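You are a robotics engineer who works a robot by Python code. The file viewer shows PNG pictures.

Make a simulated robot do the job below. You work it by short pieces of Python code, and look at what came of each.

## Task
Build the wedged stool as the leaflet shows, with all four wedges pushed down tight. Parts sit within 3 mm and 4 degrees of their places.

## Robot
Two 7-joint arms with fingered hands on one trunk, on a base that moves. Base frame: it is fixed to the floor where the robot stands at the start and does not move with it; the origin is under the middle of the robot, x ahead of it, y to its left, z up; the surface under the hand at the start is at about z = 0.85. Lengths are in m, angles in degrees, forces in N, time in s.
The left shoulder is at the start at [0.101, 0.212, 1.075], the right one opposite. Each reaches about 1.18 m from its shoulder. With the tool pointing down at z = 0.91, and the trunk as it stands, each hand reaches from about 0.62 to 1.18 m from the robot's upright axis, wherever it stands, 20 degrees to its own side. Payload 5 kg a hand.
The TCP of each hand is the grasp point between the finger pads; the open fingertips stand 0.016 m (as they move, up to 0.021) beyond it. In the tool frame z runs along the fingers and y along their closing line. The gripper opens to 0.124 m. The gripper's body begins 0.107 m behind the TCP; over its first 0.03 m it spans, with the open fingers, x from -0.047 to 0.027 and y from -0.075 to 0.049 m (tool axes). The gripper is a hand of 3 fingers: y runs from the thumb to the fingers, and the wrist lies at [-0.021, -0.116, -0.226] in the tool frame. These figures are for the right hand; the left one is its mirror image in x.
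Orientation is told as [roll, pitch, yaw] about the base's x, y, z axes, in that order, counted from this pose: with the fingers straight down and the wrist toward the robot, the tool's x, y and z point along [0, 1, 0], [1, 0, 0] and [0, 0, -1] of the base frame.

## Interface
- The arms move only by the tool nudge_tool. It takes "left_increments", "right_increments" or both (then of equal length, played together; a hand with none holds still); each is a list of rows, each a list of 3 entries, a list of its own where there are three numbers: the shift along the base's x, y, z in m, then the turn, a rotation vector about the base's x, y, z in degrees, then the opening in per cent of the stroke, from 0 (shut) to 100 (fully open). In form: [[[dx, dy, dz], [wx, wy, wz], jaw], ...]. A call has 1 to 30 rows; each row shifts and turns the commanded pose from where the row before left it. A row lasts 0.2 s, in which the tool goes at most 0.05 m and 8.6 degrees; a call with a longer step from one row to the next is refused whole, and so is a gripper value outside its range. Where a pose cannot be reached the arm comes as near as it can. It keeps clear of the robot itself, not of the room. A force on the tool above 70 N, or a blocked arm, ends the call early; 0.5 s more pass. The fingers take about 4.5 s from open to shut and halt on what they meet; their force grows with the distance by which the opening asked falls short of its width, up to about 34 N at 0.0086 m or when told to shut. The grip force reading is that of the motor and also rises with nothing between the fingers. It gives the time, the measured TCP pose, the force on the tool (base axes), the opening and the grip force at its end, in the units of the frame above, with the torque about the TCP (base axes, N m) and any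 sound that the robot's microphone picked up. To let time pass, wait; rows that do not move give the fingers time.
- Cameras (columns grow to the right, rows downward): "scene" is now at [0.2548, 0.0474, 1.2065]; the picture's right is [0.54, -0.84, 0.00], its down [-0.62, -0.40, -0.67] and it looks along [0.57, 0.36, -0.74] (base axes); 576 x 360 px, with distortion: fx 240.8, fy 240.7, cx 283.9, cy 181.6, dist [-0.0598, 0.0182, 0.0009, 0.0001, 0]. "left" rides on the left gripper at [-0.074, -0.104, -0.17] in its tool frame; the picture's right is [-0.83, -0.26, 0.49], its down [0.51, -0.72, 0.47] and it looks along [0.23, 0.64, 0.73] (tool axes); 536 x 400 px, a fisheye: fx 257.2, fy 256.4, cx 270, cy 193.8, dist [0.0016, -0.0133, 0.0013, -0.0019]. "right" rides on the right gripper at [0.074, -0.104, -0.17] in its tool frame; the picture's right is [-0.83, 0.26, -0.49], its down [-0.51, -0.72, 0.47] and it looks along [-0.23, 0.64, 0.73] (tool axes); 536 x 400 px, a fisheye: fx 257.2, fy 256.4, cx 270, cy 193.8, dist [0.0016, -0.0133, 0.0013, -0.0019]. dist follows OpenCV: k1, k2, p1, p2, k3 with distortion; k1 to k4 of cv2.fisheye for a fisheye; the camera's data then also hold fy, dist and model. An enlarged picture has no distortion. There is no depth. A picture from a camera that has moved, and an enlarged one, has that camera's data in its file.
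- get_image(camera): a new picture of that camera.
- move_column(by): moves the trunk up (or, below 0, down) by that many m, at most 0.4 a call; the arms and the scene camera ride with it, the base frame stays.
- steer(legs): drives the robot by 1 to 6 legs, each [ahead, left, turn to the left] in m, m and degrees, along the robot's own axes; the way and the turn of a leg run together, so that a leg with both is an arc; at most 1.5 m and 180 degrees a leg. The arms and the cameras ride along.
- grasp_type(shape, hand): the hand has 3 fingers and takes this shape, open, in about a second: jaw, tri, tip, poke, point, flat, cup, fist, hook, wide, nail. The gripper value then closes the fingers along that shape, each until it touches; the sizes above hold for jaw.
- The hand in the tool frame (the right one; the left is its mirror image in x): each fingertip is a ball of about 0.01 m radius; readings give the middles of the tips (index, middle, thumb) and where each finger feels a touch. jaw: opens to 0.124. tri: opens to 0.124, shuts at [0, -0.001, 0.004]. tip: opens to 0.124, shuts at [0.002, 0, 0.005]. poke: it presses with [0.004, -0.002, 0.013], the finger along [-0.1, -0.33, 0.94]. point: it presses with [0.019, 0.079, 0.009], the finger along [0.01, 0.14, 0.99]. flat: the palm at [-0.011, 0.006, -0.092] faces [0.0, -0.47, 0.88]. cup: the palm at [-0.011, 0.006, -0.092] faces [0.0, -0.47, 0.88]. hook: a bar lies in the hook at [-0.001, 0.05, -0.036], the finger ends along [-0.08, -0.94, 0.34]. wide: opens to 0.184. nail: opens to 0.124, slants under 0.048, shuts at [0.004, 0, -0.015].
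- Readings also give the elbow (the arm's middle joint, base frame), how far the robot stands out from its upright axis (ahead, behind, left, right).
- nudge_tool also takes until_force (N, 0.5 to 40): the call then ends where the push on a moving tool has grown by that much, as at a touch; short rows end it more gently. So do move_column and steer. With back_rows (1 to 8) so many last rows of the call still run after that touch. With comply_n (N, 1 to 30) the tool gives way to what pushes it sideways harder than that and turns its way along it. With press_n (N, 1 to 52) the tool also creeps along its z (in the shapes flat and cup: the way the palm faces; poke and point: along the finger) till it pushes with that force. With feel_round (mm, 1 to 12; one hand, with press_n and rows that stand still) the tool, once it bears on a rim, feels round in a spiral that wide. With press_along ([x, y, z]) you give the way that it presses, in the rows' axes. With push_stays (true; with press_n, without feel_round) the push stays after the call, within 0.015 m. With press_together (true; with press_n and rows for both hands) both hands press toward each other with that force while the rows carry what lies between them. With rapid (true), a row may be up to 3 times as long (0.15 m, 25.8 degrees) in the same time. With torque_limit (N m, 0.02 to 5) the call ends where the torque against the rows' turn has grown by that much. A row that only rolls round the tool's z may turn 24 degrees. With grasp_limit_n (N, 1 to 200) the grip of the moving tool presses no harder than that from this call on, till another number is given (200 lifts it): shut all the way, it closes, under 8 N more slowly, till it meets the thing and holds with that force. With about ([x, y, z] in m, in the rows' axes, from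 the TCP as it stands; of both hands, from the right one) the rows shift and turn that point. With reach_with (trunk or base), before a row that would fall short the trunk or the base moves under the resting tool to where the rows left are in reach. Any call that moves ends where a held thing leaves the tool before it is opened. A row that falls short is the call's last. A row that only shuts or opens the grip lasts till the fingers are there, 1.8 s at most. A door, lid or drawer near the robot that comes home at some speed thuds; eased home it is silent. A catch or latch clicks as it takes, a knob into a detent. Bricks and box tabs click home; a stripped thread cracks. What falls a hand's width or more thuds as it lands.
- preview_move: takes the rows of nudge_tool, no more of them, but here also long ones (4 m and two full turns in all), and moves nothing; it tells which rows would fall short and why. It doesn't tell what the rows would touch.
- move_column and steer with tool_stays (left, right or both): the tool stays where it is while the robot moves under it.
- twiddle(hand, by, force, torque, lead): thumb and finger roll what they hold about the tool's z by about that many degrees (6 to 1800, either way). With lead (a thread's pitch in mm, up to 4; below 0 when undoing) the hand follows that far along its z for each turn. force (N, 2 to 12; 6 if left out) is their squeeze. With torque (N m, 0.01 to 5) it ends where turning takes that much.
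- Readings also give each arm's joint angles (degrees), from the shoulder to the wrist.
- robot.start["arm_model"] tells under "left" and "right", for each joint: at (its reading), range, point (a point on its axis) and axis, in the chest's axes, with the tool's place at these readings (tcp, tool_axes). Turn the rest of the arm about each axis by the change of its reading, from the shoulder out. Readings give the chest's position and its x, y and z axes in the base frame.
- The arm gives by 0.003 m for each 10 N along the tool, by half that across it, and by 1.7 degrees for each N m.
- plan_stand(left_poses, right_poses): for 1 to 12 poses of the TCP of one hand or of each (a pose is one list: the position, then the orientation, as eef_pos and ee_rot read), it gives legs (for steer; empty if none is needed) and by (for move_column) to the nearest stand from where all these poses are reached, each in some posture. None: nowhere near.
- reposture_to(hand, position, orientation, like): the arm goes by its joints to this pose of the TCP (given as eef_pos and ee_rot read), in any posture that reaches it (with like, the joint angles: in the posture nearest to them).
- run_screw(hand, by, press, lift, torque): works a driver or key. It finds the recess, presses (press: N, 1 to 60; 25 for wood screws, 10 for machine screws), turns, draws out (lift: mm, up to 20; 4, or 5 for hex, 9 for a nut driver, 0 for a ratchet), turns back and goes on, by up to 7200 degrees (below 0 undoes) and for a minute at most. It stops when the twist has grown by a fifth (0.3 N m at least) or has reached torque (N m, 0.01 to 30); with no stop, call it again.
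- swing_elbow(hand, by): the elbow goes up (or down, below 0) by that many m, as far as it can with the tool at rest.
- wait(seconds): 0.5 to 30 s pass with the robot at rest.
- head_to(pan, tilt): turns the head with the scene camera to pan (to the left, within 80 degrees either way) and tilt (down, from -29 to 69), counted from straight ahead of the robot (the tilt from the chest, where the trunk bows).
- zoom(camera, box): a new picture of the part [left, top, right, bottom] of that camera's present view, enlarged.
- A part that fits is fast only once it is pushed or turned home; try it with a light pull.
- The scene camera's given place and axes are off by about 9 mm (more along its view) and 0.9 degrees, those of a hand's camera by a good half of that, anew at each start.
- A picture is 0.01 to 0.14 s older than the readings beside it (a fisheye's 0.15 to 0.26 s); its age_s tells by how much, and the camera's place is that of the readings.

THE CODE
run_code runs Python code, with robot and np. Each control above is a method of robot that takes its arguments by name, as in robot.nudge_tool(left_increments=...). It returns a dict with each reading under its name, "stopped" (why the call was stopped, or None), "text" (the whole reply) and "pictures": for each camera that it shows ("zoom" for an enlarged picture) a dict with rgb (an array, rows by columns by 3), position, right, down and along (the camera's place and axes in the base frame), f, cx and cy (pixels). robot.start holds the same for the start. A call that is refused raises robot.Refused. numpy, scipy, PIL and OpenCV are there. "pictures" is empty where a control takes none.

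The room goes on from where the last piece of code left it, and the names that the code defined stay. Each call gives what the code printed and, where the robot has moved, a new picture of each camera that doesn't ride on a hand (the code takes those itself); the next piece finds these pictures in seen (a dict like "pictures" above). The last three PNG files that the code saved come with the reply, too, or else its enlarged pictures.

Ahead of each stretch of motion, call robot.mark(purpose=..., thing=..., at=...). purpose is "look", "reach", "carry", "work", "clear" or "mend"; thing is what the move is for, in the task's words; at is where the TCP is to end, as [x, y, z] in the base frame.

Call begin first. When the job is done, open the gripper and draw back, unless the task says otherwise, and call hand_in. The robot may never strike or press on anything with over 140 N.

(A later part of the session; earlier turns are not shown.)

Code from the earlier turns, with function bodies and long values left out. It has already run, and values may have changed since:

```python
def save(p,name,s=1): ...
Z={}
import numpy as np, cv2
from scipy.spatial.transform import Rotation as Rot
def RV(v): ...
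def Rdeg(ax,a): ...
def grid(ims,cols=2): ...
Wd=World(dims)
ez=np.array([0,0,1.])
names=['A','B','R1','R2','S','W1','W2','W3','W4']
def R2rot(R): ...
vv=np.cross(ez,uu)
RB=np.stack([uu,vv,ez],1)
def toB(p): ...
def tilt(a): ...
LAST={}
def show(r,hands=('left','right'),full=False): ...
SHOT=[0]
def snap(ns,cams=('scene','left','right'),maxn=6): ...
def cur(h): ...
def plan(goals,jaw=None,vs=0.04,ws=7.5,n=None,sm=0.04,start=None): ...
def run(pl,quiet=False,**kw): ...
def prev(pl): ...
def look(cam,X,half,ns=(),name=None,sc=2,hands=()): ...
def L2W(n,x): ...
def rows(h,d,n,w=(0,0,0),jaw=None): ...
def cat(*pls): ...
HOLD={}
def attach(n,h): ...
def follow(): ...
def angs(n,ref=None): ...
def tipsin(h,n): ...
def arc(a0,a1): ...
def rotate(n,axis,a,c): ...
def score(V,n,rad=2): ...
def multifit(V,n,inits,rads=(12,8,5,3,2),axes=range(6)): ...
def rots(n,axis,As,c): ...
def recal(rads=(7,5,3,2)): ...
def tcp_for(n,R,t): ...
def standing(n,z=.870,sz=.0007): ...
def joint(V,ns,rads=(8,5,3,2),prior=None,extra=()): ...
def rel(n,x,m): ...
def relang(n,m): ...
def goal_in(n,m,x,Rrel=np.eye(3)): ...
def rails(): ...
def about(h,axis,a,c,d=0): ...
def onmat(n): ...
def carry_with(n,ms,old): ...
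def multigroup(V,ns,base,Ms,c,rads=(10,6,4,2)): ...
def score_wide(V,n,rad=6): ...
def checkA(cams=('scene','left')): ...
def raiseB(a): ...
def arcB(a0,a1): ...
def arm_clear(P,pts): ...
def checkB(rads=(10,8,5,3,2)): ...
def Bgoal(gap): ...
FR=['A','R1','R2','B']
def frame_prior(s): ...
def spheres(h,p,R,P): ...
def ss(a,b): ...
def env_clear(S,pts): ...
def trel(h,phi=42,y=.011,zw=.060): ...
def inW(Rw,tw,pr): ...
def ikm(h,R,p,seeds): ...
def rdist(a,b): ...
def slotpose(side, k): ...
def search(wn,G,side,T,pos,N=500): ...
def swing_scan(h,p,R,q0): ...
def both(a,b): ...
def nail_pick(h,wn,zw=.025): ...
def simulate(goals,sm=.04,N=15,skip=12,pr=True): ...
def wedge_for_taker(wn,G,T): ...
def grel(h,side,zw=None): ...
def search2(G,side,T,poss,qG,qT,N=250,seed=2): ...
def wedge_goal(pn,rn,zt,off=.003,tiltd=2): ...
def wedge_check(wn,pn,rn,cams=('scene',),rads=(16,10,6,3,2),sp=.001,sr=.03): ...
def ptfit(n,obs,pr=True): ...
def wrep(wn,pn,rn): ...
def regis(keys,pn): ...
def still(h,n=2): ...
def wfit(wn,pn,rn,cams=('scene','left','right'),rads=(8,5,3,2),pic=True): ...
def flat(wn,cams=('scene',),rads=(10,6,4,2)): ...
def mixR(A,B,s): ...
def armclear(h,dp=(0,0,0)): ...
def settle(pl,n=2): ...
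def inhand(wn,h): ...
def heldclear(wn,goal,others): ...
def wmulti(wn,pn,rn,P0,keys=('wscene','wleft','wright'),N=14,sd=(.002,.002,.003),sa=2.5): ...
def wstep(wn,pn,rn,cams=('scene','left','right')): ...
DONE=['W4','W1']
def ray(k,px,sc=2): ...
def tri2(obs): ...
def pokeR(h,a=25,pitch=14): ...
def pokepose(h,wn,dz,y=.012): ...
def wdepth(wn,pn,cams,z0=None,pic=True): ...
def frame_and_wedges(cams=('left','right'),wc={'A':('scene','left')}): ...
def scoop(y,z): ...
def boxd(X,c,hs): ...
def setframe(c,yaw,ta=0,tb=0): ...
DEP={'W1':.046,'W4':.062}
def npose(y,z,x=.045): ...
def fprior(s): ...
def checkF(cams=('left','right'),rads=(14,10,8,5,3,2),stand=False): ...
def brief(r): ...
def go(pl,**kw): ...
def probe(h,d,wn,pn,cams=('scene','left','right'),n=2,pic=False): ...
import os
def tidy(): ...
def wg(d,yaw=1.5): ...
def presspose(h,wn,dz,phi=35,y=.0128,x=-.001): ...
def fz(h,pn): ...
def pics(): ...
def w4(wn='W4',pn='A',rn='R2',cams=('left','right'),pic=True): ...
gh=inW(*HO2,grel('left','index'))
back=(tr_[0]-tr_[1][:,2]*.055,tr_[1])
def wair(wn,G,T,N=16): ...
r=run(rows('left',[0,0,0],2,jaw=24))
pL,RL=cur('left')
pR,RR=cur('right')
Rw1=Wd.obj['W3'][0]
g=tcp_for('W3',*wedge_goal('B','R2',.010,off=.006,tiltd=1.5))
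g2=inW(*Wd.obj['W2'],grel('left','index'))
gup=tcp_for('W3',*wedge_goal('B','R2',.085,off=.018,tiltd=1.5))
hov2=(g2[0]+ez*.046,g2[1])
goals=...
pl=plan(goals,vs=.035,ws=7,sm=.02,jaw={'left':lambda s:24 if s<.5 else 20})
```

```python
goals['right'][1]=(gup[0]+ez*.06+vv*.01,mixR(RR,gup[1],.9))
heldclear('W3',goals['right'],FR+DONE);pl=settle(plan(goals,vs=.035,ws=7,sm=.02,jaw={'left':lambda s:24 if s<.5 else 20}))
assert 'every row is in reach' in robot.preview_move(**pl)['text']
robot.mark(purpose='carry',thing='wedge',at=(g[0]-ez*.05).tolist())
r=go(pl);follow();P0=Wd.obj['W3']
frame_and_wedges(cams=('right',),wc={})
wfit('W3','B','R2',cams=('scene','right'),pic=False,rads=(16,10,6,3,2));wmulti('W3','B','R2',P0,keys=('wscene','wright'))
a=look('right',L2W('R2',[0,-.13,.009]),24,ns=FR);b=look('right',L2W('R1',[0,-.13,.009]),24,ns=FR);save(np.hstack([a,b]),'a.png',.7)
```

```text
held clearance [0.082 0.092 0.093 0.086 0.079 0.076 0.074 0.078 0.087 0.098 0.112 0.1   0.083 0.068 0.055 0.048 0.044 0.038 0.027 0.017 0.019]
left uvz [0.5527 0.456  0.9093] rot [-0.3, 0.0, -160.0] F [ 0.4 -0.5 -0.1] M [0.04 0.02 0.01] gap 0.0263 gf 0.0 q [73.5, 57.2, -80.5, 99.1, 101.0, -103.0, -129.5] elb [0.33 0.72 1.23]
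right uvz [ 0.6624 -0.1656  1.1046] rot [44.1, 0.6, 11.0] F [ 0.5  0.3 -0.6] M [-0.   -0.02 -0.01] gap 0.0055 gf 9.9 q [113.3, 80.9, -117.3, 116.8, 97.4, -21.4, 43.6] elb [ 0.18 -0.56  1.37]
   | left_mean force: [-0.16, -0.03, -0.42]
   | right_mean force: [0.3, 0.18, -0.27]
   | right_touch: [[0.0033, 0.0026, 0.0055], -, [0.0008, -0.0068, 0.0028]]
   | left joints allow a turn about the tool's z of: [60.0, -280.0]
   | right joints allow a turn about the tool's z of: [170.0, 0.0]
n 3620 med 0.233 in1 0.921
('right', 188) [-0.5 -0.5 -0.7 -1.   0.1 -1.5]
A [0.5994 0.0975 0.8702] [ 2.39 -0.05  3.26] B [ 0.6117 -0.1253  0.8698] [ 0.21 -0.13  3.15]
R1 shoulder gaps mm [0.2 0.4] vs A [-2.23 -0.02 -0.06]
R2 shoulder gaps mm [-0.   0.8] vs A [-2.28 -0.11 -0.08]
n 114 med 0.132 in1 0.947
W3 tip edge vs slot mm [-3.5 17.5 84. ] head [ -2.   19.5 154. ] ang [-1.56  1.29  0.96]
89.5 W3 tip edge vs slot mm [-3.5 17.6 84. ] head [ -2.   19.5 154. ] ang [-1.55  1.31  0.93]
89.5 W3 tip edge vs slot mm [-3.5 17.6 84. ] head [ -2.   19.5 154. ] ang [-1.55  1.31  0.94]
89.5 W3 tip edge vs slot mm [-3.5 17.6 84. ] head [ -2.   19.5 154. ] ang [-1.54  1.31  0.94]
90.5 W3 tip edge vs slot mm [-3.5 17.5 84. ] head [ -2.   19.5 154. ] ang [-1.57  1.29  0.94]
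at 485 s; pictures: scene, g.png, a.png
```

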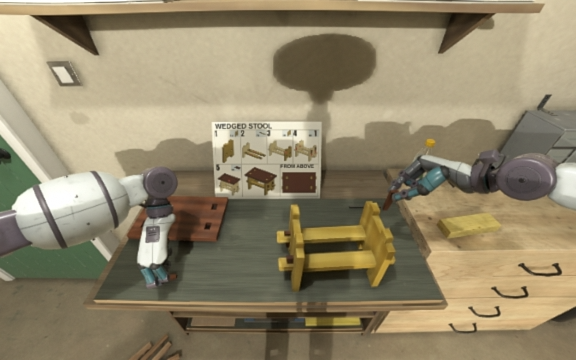

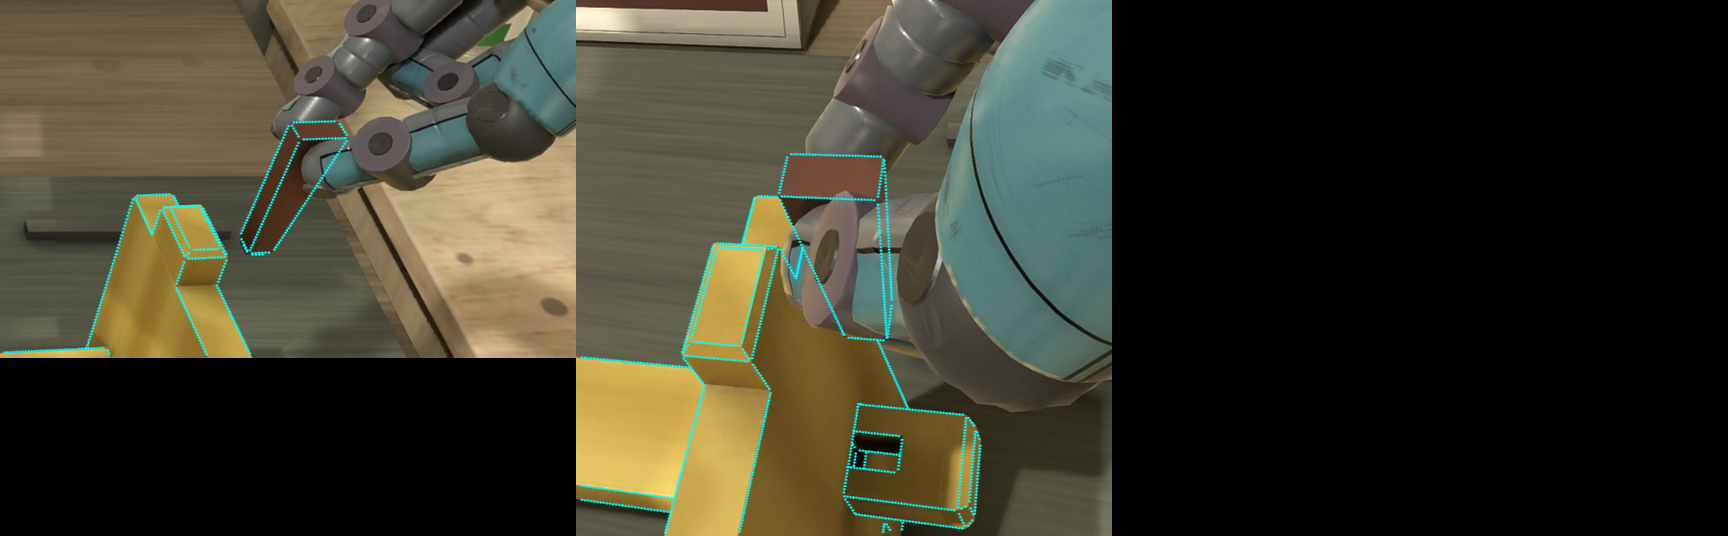

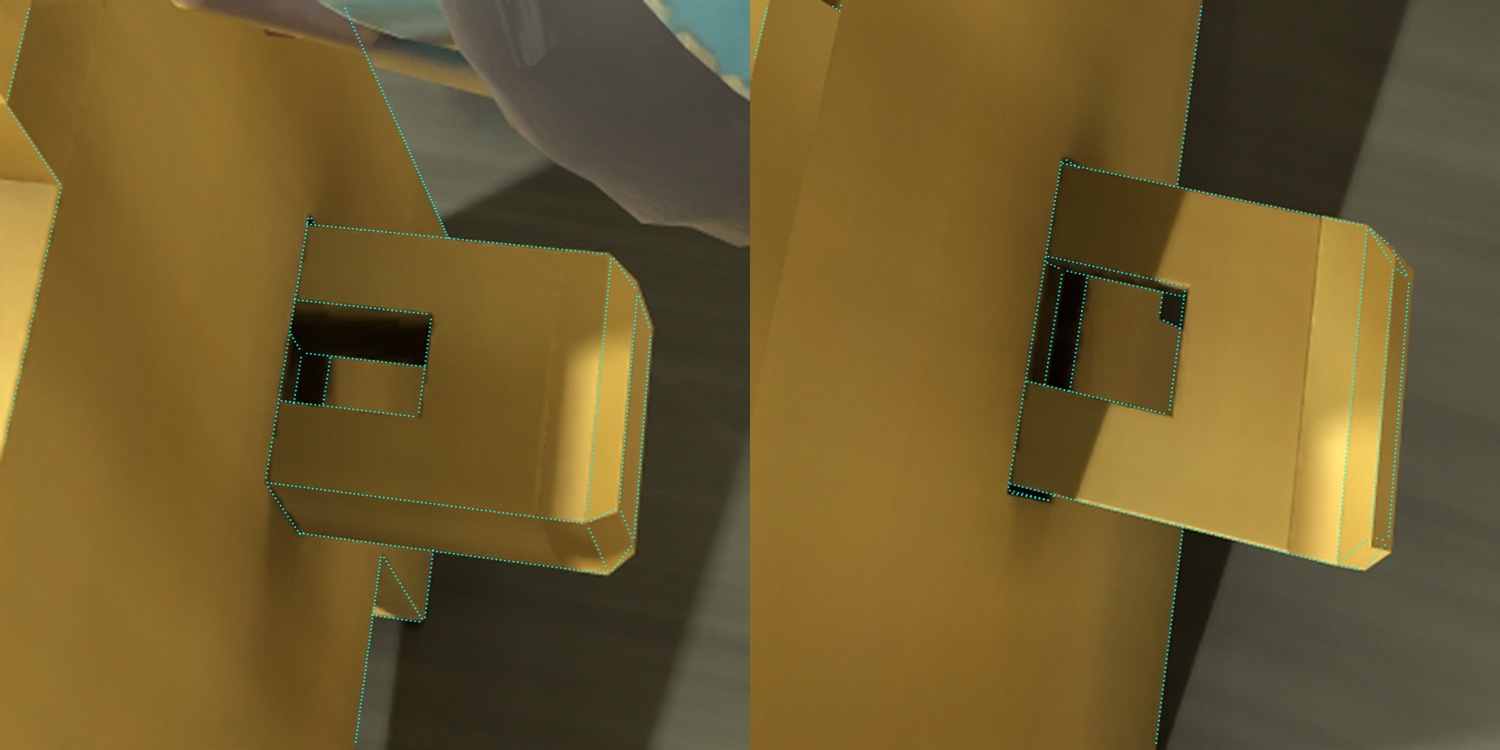

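```python
def camrel(wn,k='wright'):
    Rc,o=Wd.pose(Z[k]);R,t=Wd.obj[wn];return Rc.T@R,Rc.T@(t-o)
def bycam(wn,pn,rn,cr,h='right'):
    follow();look(h,L2W(wn,[0,.007,.04]),62,name='w'+h);regis(['w'+h],pn);Rc,o=Wd.pose(Z['w'+h]);Wd.obj[wn]=(Rc@cr[0],o+Rc@cr[1]);attach(wn,h);wrep(wn,pn,rn)
    save(Wd.draw(Z['w'+h],FR+[w for w in DONE if w!=wn]+[wn],2),'w'+h+'.png')
cr=camrel('W3')
g=tcp_for('W3',*wedge_goal('B','R2',.005,off=.003,tiltd=1.2))
pl=settle(plan({'right':[(g[0]+ez*.02-vv*.005,g[1]),g]},vs=.015,ws=3),3);prev(pl)
r=go(pl);bycam('W3','B','R2',cr)
```

```text
11 rows: every row is in reach
right fingertips at the last pose, as now bent (base frame): [[0.684, 0.0, 1.025], [0.684, -0.065, 1.069], [0.66, -0.008, 1.025]]
right uvz [ 0.6589 -0.1507  1.0262] rot [44.2, 1.8, 10.2] F [ 0.3 -0.3  0.4] M [-0.    0.03  0.03] gap 0.004 gf 10.2 q [105.4, 77.1, -119.1, 115.1, 85.1, -13.3, 53.4] elb [ 0.21 -0.55  1.35]
   | left_mean force: [-0.01, 0.51, -0.19]
   | right_mean force: [0.15, -0.27, -0.07]
   | right_touch: [[0.0031, 0.0033, 0.0046], -, [0.0009, -0.0062, 0.0041]]
   | right joints allow a turn about the tool's z of: [180.0, 0.0]
W3 tip edge vs slot mm [-0.8  2.5  4.4] head [-0.4  4.4 74.3] ang [-1.51  0.26  0.02]
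at 487 s; pictures: scene, wright.png
```

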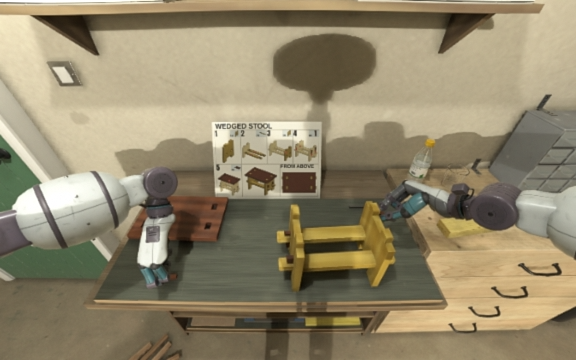

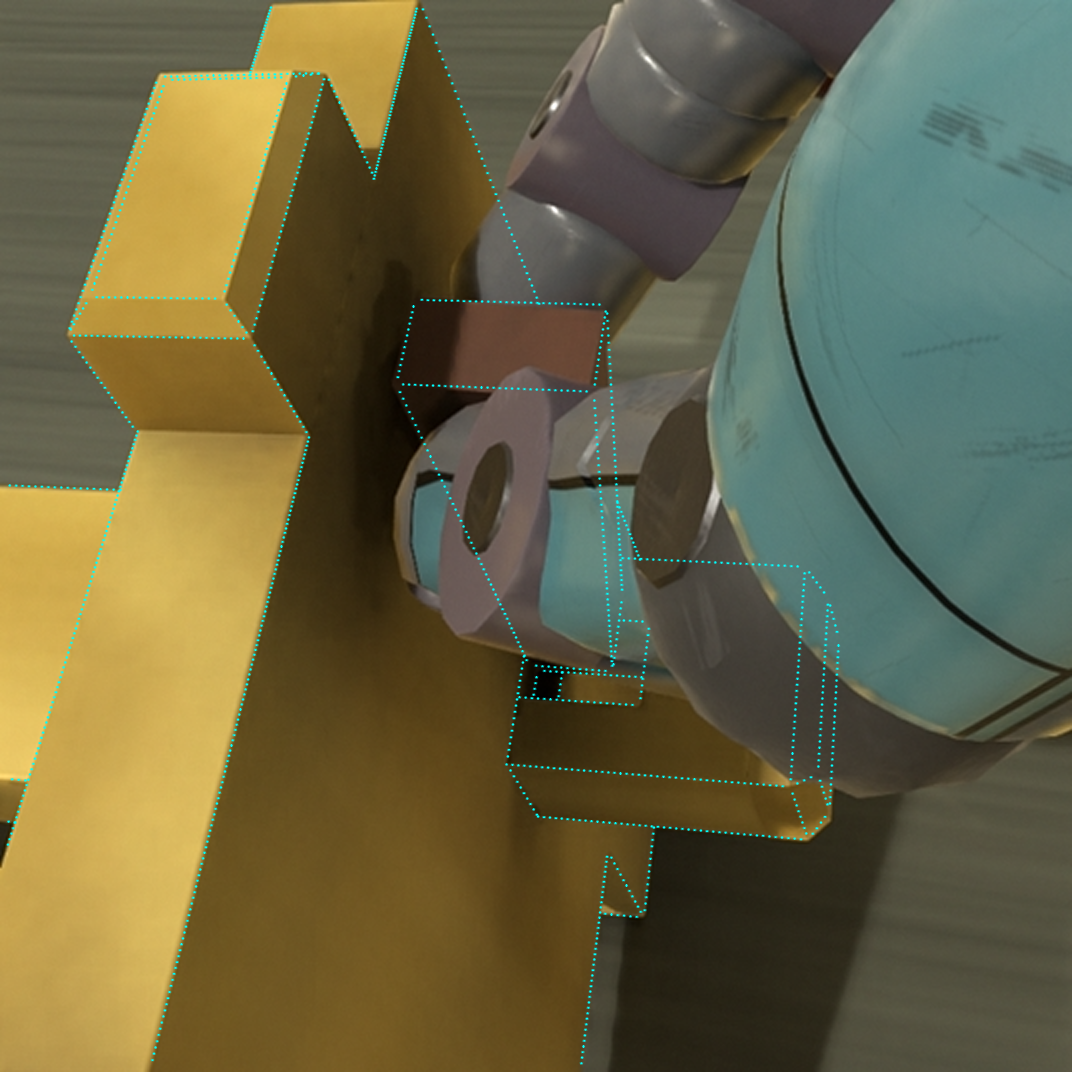

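```python
RBp=Wd.obj['B'][0]
r=run(cat(rows('right',RBp@[.0008,0,-.0015],1),rows('right',-ez*.008,7)),until_force=2.5)
if not r['stopped']:
    r=run(rows('right',RBp@[0,-.002,-.022],7),until_force=4)
r=robot.wait(seconds=.5);LAST.update(r);print(r['right_mean force'])
bycam('W3','B','R2',cr)
```

```text
right uvz [ 0.6585 -0.1512  1.0175] rot [44.2, 1.8, 10.2] F [ 0.9  0.1 -0.4] M [0.03 0.03 0.  ] gap 0.004 gf 10.1 q [104.4, 76.7, -119.2, 114.8, 84.0, -12.4, 54.2] elb [ 0.21 -0.55  1.35]
   | right_touch: [[0.0024, 0.0034, 0.0043], -, [0.001, -0.0072, 0.0041]]
   | right joints allow a turn about the tool's z of: [180.0, 0.0]
STOPPED: stopped in row 7 (right hand): the force on the tool changed by as much as was asked; the commanded pose now lies on the row's line, as far along as the tool got
right uvz [ 0.6585 -0.1496  1.0006] rot [44.1, 1.8, 10.2] F [-0.4  0.2 -0.4] M [-0.04 -0.01 -0.01] gap 0.004 gf 10.1 q [102.5, 76.0, -119.1, 114.0, 81.9, -10.9, 55.5] elb [ 0.22 -0.55  1.35]
   | right_touch: [[0.0032, 0.0029, 0.0053], -, [0.0023, -0.0075, 0.0037]]
   | right joints allow a turn about the tool's z of: [180.0, 0.0]
   | stopped in row 7 (right hand): the force on the tool changed by as much as was asked; the commanded pose now lies on the row's line, as far along as the tool got
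[0.0, 0.14, 0.03]
W3 tip edge vs slot mm [ -0.4   0.9 -19.6] head [ 0.   2.4 50.4] ang [-1.26  0.35 -0.05]
at 492 s; pictures: scene, wright.png
```

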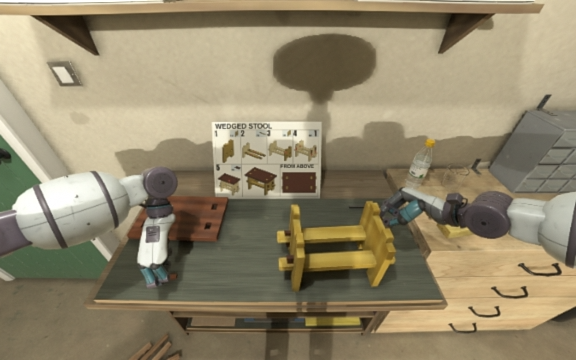

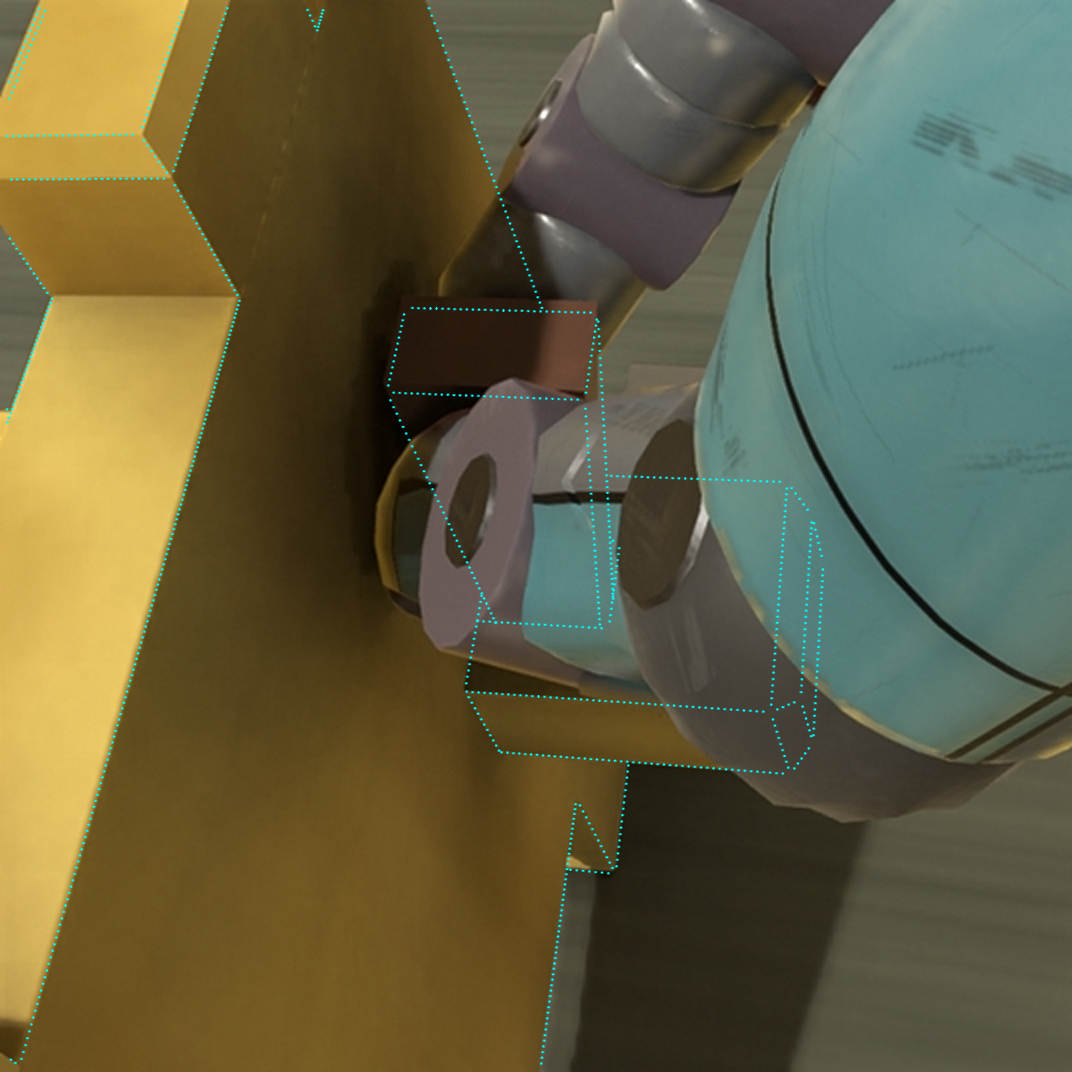

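```python
r=run(cat(rows('right',RBp@[0,.001,0],1,w=RBp[:,0]*1.0),rows('right',RBp@[0,-.0005,-.014],6)),until_force=4)
bycam('W3','B','R2',cr)
```

```text
right uvz [ 0.6577 -0.1511  0.9879] rot [42.9, 2.0, 10.0] F [0. 1. 0.] M [ 0.02 -0.04 -0.01] gap 0.0053 gf 10.3 q [100.9, 75.4, -118.3, 113.6, 76.4, -11.2, 60.1] elb [ 0.22 -0.55  1.34]
   | right_touch: [[0.0026, 0.0029, 0.0047], -, [0.0022, -0.007, 0.0041]]
   | right joints allow a turn about the tool's z of: [180.0, 0.0]
W3 tip edge vs slot mm [  0.5   1.7 -33.5] head [ 0.4  1.6 36.5] ang [ 0.14 -0.04 -0.11]
at 494 s; pictures: scene, wright.png
```

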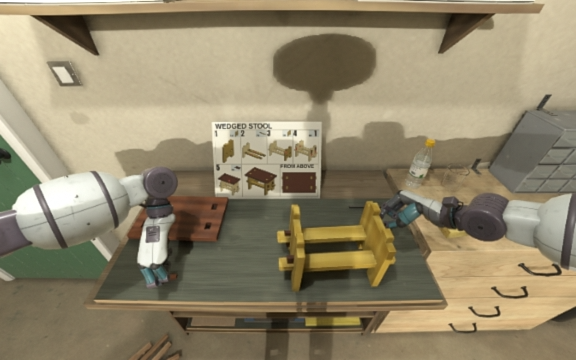

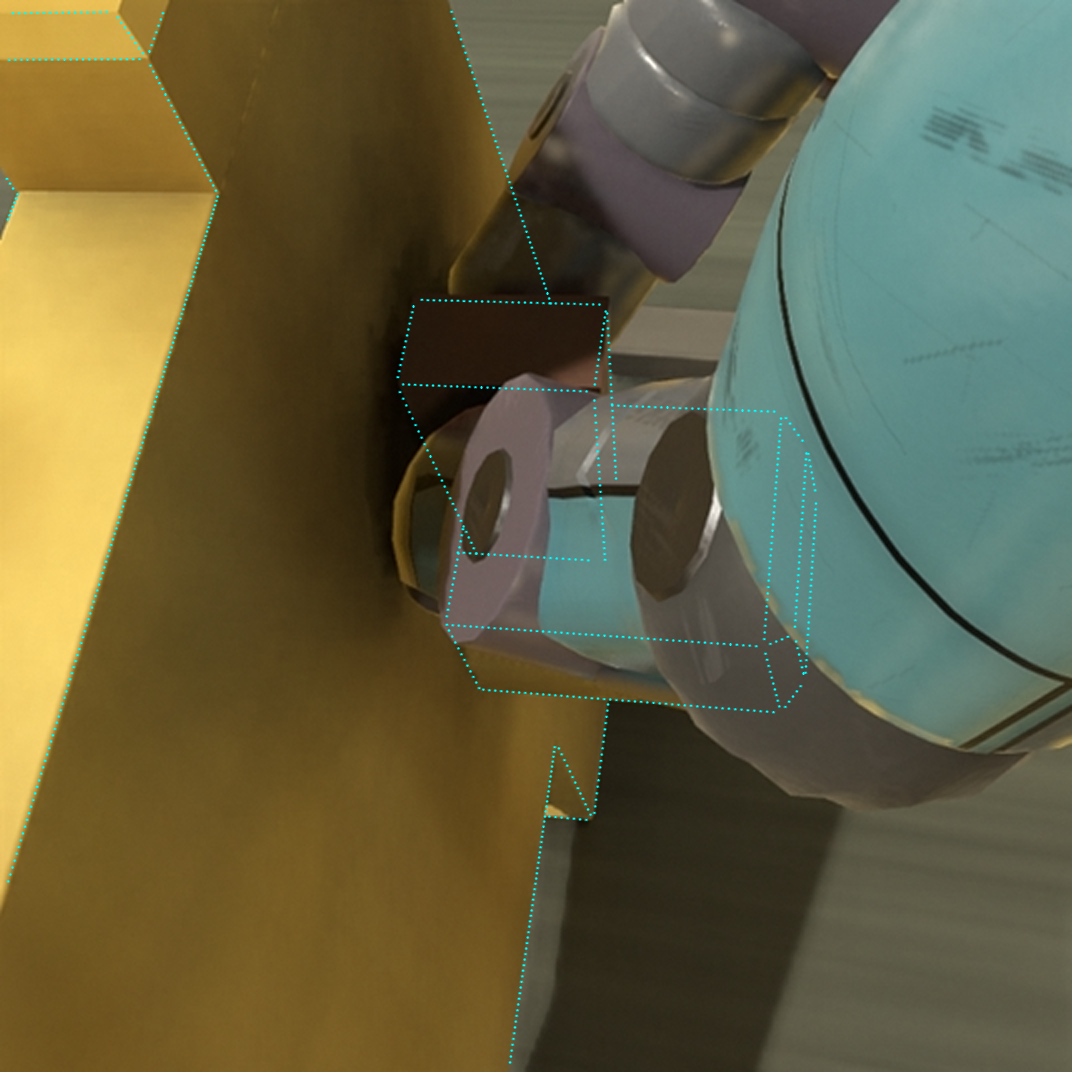

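```python
robot.mark(purpose='clear',thing='wedge',at=back[0].tolist())
HOLD.pop('W3');r=run(rows('right',[0,0,0],1,jaw=22),quiet=True);print(r['stopped'],r['right_finger_gap'])
DONE=['W4','W1','W3'];DEP['W3']=.040
Wd.obj['W3']=(Wd.obj['B'][0],L2W('B',[rel('R2',[0,-.126,0],'B')[0],.009,.0878-.040]))
im=wdepth('W3','B',('right',));tidy();save(im[0],'b.png',2)
flat('W2',('left',),rads=(24,16,10,6,3,2));print(tipsin('left','W2'))
look('left',L2W('W2',[0,.007,.035]),80,ns=['W2'],name='a',hands=('left',));
```

```text
None 0.0262
W3 depth mm 42.6
n 144 med 0.142 in1 1.0
W2 [0.5604 0.4359 0.875 ] [[0.0, 0.0, -1.0], [-0.99, -0.14, 0.0], [-0.14, 0.99, 0.0]]
[[-0.0497  0.0276  0.0259]
 [-0.0918  0.0008  0.0083]
 [-0.0511 -0.0171  0.0234]]
at 496 s; pictures: scene, b.png, a.png
```

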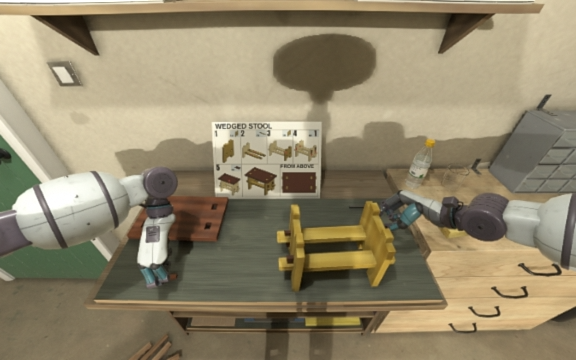

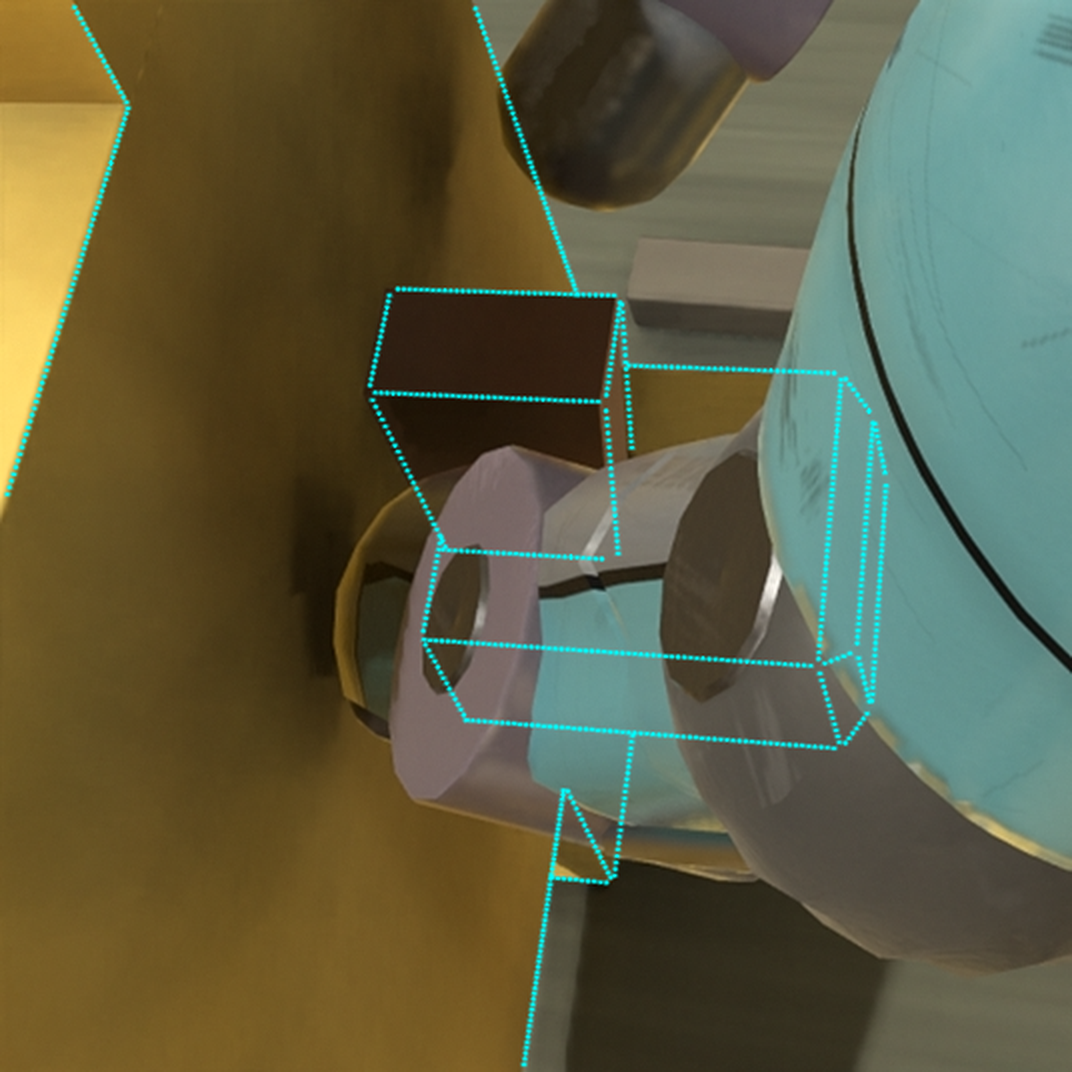

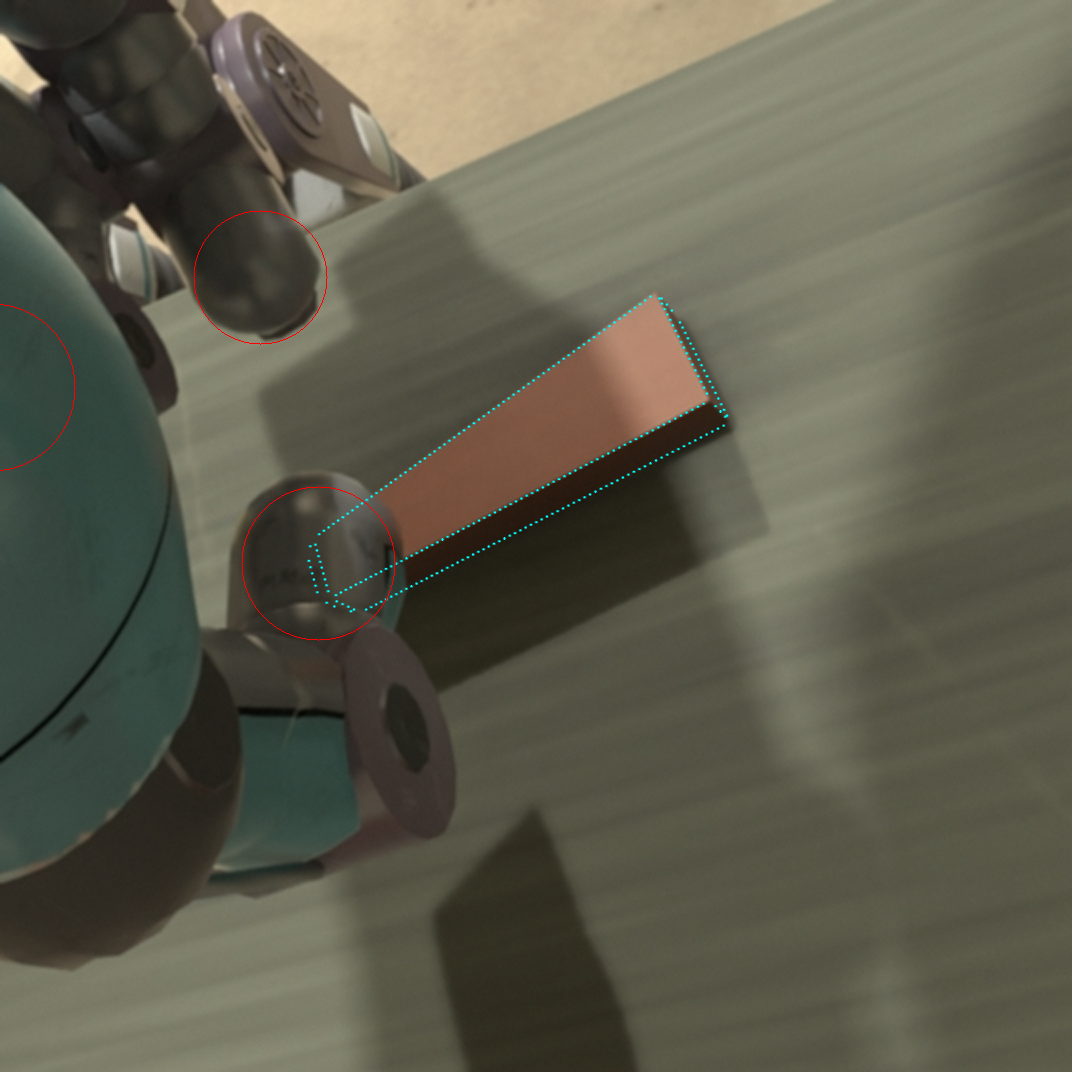

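```python
DEP['W3']=.0426
robot.mark(purpose='reach',thing='wedge',at=g2[0].tolist())
prev(rows('left',-ez*.045,3))
r=nail_pick('left','W2');assert r['left_finger_gap']>.005
p,R=cur('left');pr_,Rr_=grel('left','index');Rw=R@Rr_.T;Wd.obj['W2']=(Rw,p-Rw@pr_);rotate('W2',Rw[:,0],3,L2W('W2',[0,0,0]));attach('W2','left')
pR,RR=cur('right')
goals={'left':[(p+ez*.14-vv*.05,mixR(R,gh[1],.35)),gh],'right':[(pR-RR[:,2]*.03,RR),(pR+ez*.15-vv*.02,mixR(RR,back[1],.25)),(back[0]-back[1][:,2]*.03,back[1]),back]}
simulate(goals,N=30,sm=.025);heldclear('W2',goals['left'],FR+['S']);pl=settle(plan(goals,vs=.035,sm=.025,jaw={'right':26}));prev(pl)
```

```text
3 rows: every row is in reach
left fingertips at the last pose, as now bent (base frame): [[0.418, 0.561, 0.88], [0.45, 0.553, 0.922], [0.462, 0.574, 0.882]]
left uvz [0.5504 0.4565 0.8641] rot [-0.3, -0.1, -160.0] F [-0.4  0.6  0.6] M [0.03 0.03 0.01] gap 0.0261 gf 0.1 q [70.4, 55.7, -81.2, 96.3, 98.4, -100.4, -131.5] elb [0.33 0.7  1.21]
   | left_mean force: [0.13, 0.42, -0.02]
   | left_touch: [[-0.0098, 0.0172, -0.0049], -, -]
   | right_mean force: [-0.39, 0.2, 0.09]
   | left joints allow a turn about the tool's z of: [60.0, -280.0]
[[-0.0045  0.0296  0.0266]
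 [-0.0466  0.0028  0.009 ]
 [-0.0059 -0.0151  0.0242]]
left uvz [0.5508 0.4571 0.8641] rot [-0.3, -0.1, -160.0] F [-0.5  0.5  3.7] M [0.   0.02 0.04] gap 0.0095 gf 4.8 q [70.4, 55.7, -81.2, 96.3, 98.3, -100.3, -131.6] elb [0.33 0.71 1.22]
   | left_mean force: [-0.35, 0.12, 2.84]
   | left_touch: [[-0.0064, 0.0066, -0.0126], -, [-0.0027, -0.0078, -0.0151]]
   | right_mean force: [-0.35, -0.19, 0.0]
   | left joints allow a turn about the tool's z of: [60.0, -280.0]
left uvz [0.5501 0.4561 0.8948] rot [-0.3, 0.0, -160.0] F [-0.4  0.1  0.1] M [-0.01 -0.02  0.02] gap 0.0087 gf 5.2 q [71.7, 56.9, -79.8, 98.5, 99.8, -102.4, -130.0] elb [0.33 0.71 1.22]
   | left_touch: [[-0.0059, 0.0056, -0.0152], -, [-0.003, -0.0076, -0.0153]]
   | left joints allow a turn about the tool's z of: [60.0, -280.0]
[[-0.006, 0.0121, -0.0147], [0.0133, -0.0027, -0.0676], [-0.0038, -0.0175, -0.0169]]
L err 0.000 fingers 0.076 arm 0.129 table 0.103 leaflet 0.205 | R err 0.000 fingers 0.018 arm 0.069 table 0.161 leaflet 0.276 | hands 0.047 {'left': [83, 42, -80, 88, 147, -72, -21], 'right': [94, 64, -90, 135, 28, -22, 88]}
held clearance [0.12  0.119 0.121 0.127 0.136 0.147 0.159 0.17  0.176 0.176 0.178 0.182 0.188 0.18  0.162 0.145 0.129 0.114 0.101 0.091 0.083]
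19 rows: every row is in reach
left fingertips at the last pose, as now bent (base frame): [[0.589, 0.274, 1.153], [0.627, 0.319, 1.163], [0.576, 0.301, 1.149]]
right fingertips at the last pose, as now bent (base frame): [[0.581, 0.249, 1.23], [0.572, 0.185, 1.252], [0.549, 0.223, 1.205]]
at 502 s; pictures: scene
```

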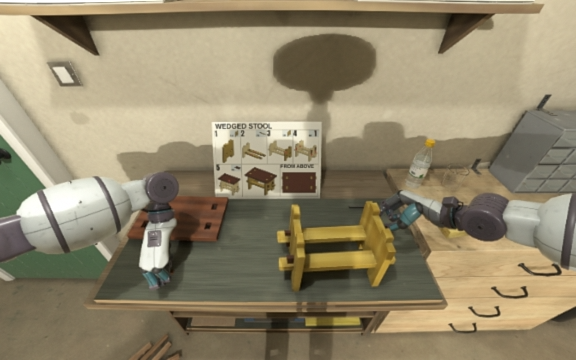

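```python
robot.mark(purpose='carry',thing='wedge',at=gh[0].tolist())
r=go(pl)
wair('W2','left','right')
```

```text
left uvz [0.6212 0.15   1.1382] rot [-58.9, -6.3, -57.5] F [0.  0.2 0.5] M [-0.01 -0.03  0.  ] gap 0.0087 gf 4.8 q [81.3, 41.7, -76.9, 87.8, 144.6, -72.9, -19.6] elb [0.43 0.62 1.24]
right uvz [0.602  0.1077 1.22  ] rot [35.0, -30.8, 35.8] F [0.1 0.2 0.4] M [ 0.03  0.03 -0.01] gap 0.0294 gf 0.1 q [93.3, 64.1, -89.1, 134.6, 28.4, -22.6, 88.1] elb [ 0.31 -0.51  1.33]
   | left_mean force: [0.36, -0.08, 0.04]
   | left_touch: [[-0.006, 0.0046, -0.0158], -, [-0.0042, -0.0079, -0.0148]]
   | right_mean force: [-0.07, -0.12, -0.24]
   | left joints allow a turn about the tool's z of: [70.0, -180.0]
   | right joints allow a turn about the tool's z of: [120.0, -360.0]
n 112 med 0.244 in1 0.92
taker offset [ 0.  -0.   0.1]
[[-0.003   0.0211  0.0248]
 [-0.0552  0.0037  0.006 ]
 [-0.0046 -0.0086  0.0252]] [[-0.0271  0.0527  0.0967]
 [ 0.0008  0.1071  0.1287]
 [ 0.0252  0.0552  0.0972]]
at 506 s; pictures: scene, g.png
```

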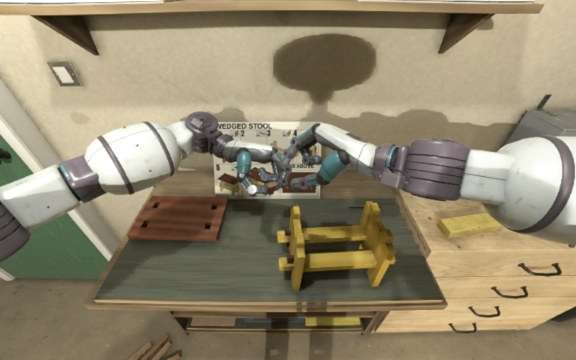

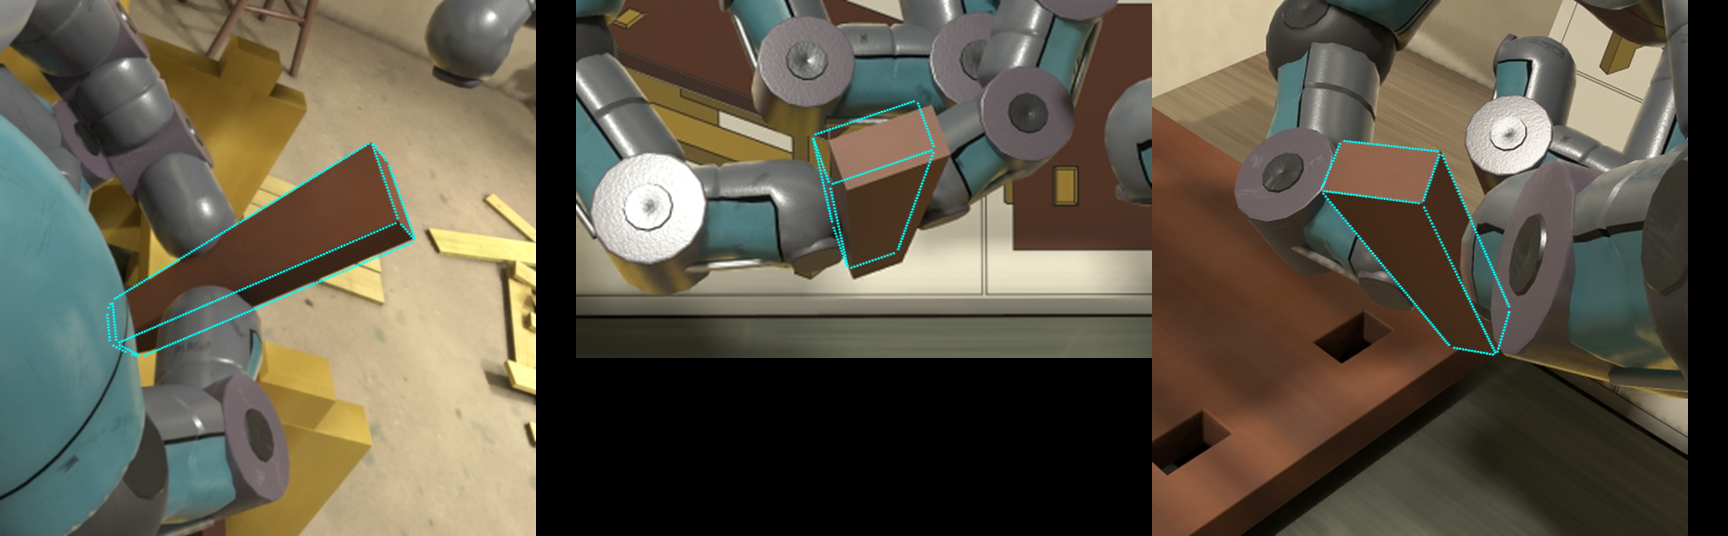

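```python
SHOT[0]+=1;wair('W2','left','right')
g=inW(*Wd.obj['W2'],trel('right',y=.012,zw=.0605))
robot.mark(purpose='reach',thing='wedge',at=g[0].tolist())
r=go(plan({'right':[g]},vs=.02),quiet=True);print(tipsin('right','W2'))
r=go(rows('right',[0,0,0],3,jaw=0),grasp_limit_n=10);print(tipsin('right','W2'))
assert r['right_finger_gap']>.0035 and r['right_gripper_force']>8
r=run(rows('left',[0,0,0],2,jaw=24),quiet=True);print(r['stopped'],r['left_finger_gap'])
inhand('W2','right')
```

```text
n 111 med 0.221 in1 0.901
taker offset [-0.1 -0.1 -0.2]
[[-0.0033  0.0205  0.0235]
 [-0.0557  0.0037  0.0043]
 [-0.0053 -0.0092  0.0238]] [[-0.0274  0.0521  0.0954]
 [ 0.0008  0.1061  0.1277]
 [ 0.0249  0.0541  0.0961]]
[[-0.0282  0.0118  0.0622]
 [ 0.0012  0.0627  0.0984]
 [ 0.0241  0.0137  0.0615]]
right uvz [0.6107 0.1462 1.1845] rot [29.8, -32.3, 35.9] F [-0.5  0.5 -0.2] M [-0.02  0.01 -0.02] gap 0.0056 gf 10.0 q [86.7, 57.2, -86.4, 134.7, 16.5, -32.5, 91.8] elb [ 0.35 -0.47  1.29]
   | left_mean force: [-0.01, 0.38, 0.23]
   | left_touch: [[-0.0051, 0.005, -0.014], -, [-0.0042, -0.0075, -0.0137]]
   | right_mean force: [-0.36, 0.13, 0.08]
   | right_touch: [[0.0027, 0.003, 0.0033], -, [-0.0002, -0.007, 0.004]]
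   | right joints allow a turn about the tool's z of: [120.0, -320.0]
[[-0.0136  0.0109  0.0618]
 [ 0.0001  0.0719  0.1059]
 [ 0.011   0.0142  0.0607]]
None 0.03
n 21 med 0.357 in1 0.81
in hand moved [-1.3  2.9 -1.6] [-0.1  0.9  5.7]
[[-0.0127  0.0094  0.0634]
 [ 0.0051  0.0698  0.1094]
 [ 0.013   0.0106  0.0628]]
at 512 s; pictures: scene, g.png, a.png
```

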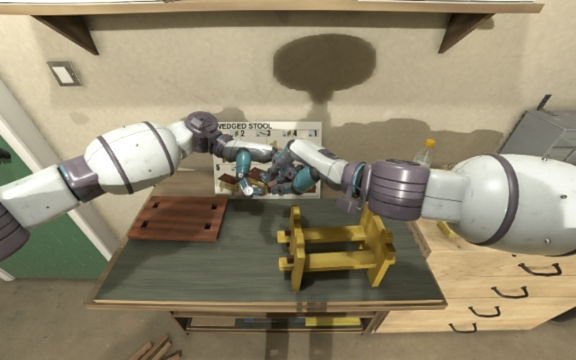

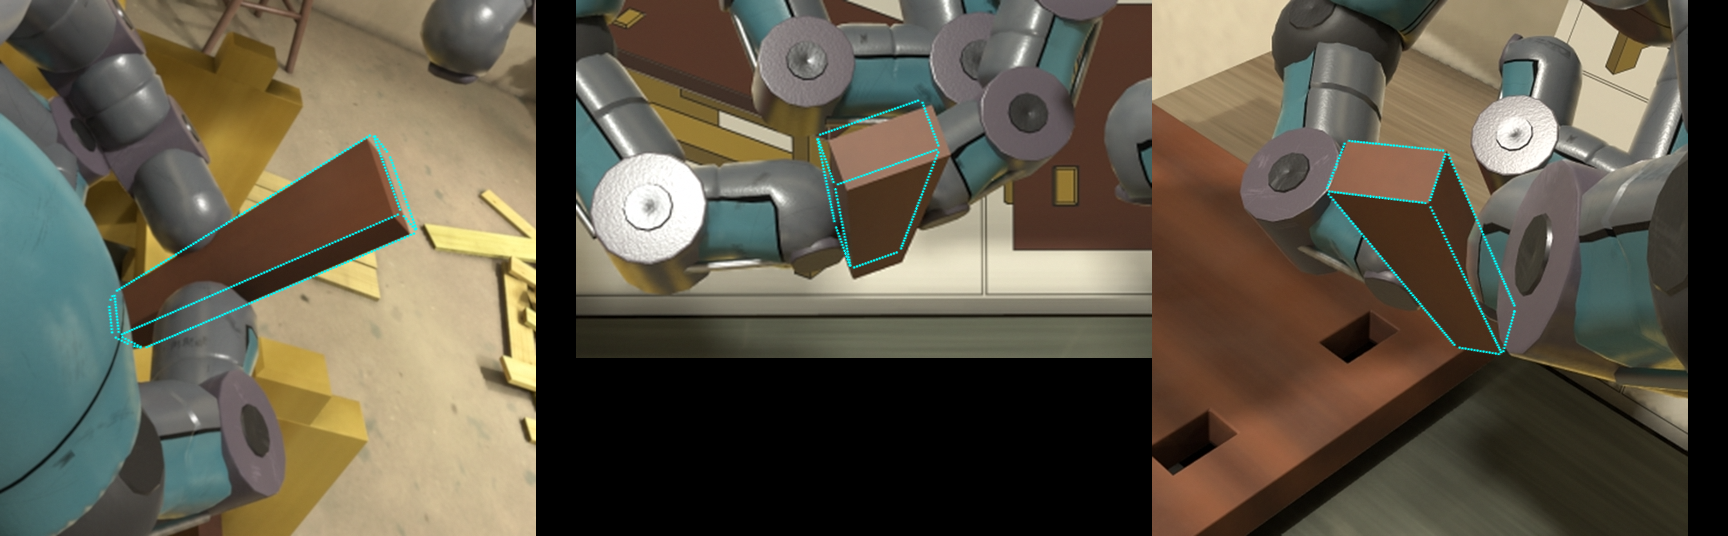

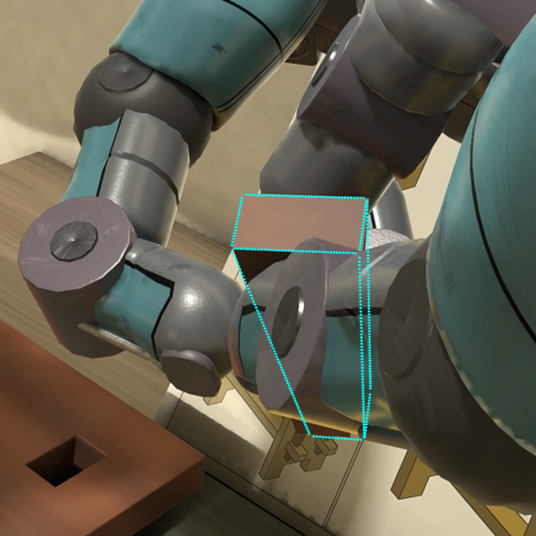

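```python
V=snap(['S'],('scene',),4);Wd.fit([(V,names)],[('obj','S',(0,1,5))],rads=(12,8,5,3,2));print(toB(Wd.obj['S'][1]),angs('S'))
def seatgrip(h,P,gap=0,dz=-.001,tl=22,x=0):
    s=1 if h=='left' else -1;R0,t0=P
    R=R0@RB.T@Rdeg(ez,3.4*s)@tilt(-tl*s);c=np.array([-.0045*s,-.0005,.003])
    return t0+R0@[x,s*(.15+.0097+gap),dz]-R@c,R
for h in ('left','right'):
    g_=seatgrip(h,Wd.obj['S']);s=1 if h=='left' else -1
    print(h,toB(g_[0]),R2rot(g_[1]),np.round((np.array([[-.009*s,.071,.004],[.016*s,.072,.005],[0,-.072,.002]])@g_[1].T+g_[0]-Wd.obj['S'][1])@Wd.obj['S'][0],4))
pL,RL=cur('left');pR,RR=cur('right');Rw1=Wd.obj['W2'][0]
gup=tcp_for('W2',*wedge_goal('B','R1',.085,off=.018,tiltd=1.5))
hl=seatgrip('left',Wd.obj['S'],gap=.02,dz=.11)
goals={'left':[(pL-Rw1[:,2]*.04-RL[:,2]*.008,RL),(pL-Rw1[:,2]*.04-RL[:,2]*.08,RL),hl],
       'right':[(pR+Rw1[:,2]*.03,RR),(gup[0]+ez*.06+vv*.01,mixR(RR,gup[1],.9)),gup]}
simulate(goals,N=30,sm=.02);heldclear('W2',goals['right'],FR+DONE);pl=settle(plan(goals,vs=.035,ws=7,sm=.02));prev(pl)
```

```text
n 485 med 0.2 in1 0.981
[0.7738 0.4869 0.891 ] [ 0.01 -0.06 -1.82]
left [0.7793 0.6518 0.8912] [-21.9894  -0.0574  13.926 ] [[ 0.0716  0.1594 -0.0002]
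 [ 0.0713  0.1822 -0.0105]
 [-0.0716  0.16   -0.0018]]
right [0.7688 0.3219 0.8911] [22.0174 -0.0557  7.126 ] [[ 0.0716 -0.1594 -0.0002]
 [ 0.0713 -0.1822 -0.0105]
 [-0.0716 -0.16   -0.0018]]
L err 0.000 fingers 0.060 arm 0.127 table 0.199 leaflet 0.155 | R err 0.000 fingers 0.045 arm 0.138 table 0.279 leaflet 0.394 | hands 0.020 {'left': [84, 74, -87, 80, 109, -37, 2], 'right': [96, 92, -100, 129, 86, -24, 52]}
held clearance [0.084 0.095 0.096 0.089 0.083 0.081 0.081 0.085 0.093 0.102 0.114 0.101 0.084 0.068 0.055 0.048 0.044 0.038 0.026 0.017 0.019]
23 rows: every row is in reach
left fingertips at the last pose, as now bent (base frame): [[0.642, 0.83, 1.017], [0.606, 0.854, 1.05], [0.592, 0.82, 1.018]]
right fingertips at the last pose, as now bent (base frame): [[0.602, -0.038, 1.104], [0.601, -0.102, 1.15], [0.578, -0.045, 1.103]]
at 512 s; pictures: scene, 2982_zoom.png, 2983_zoom.png
```

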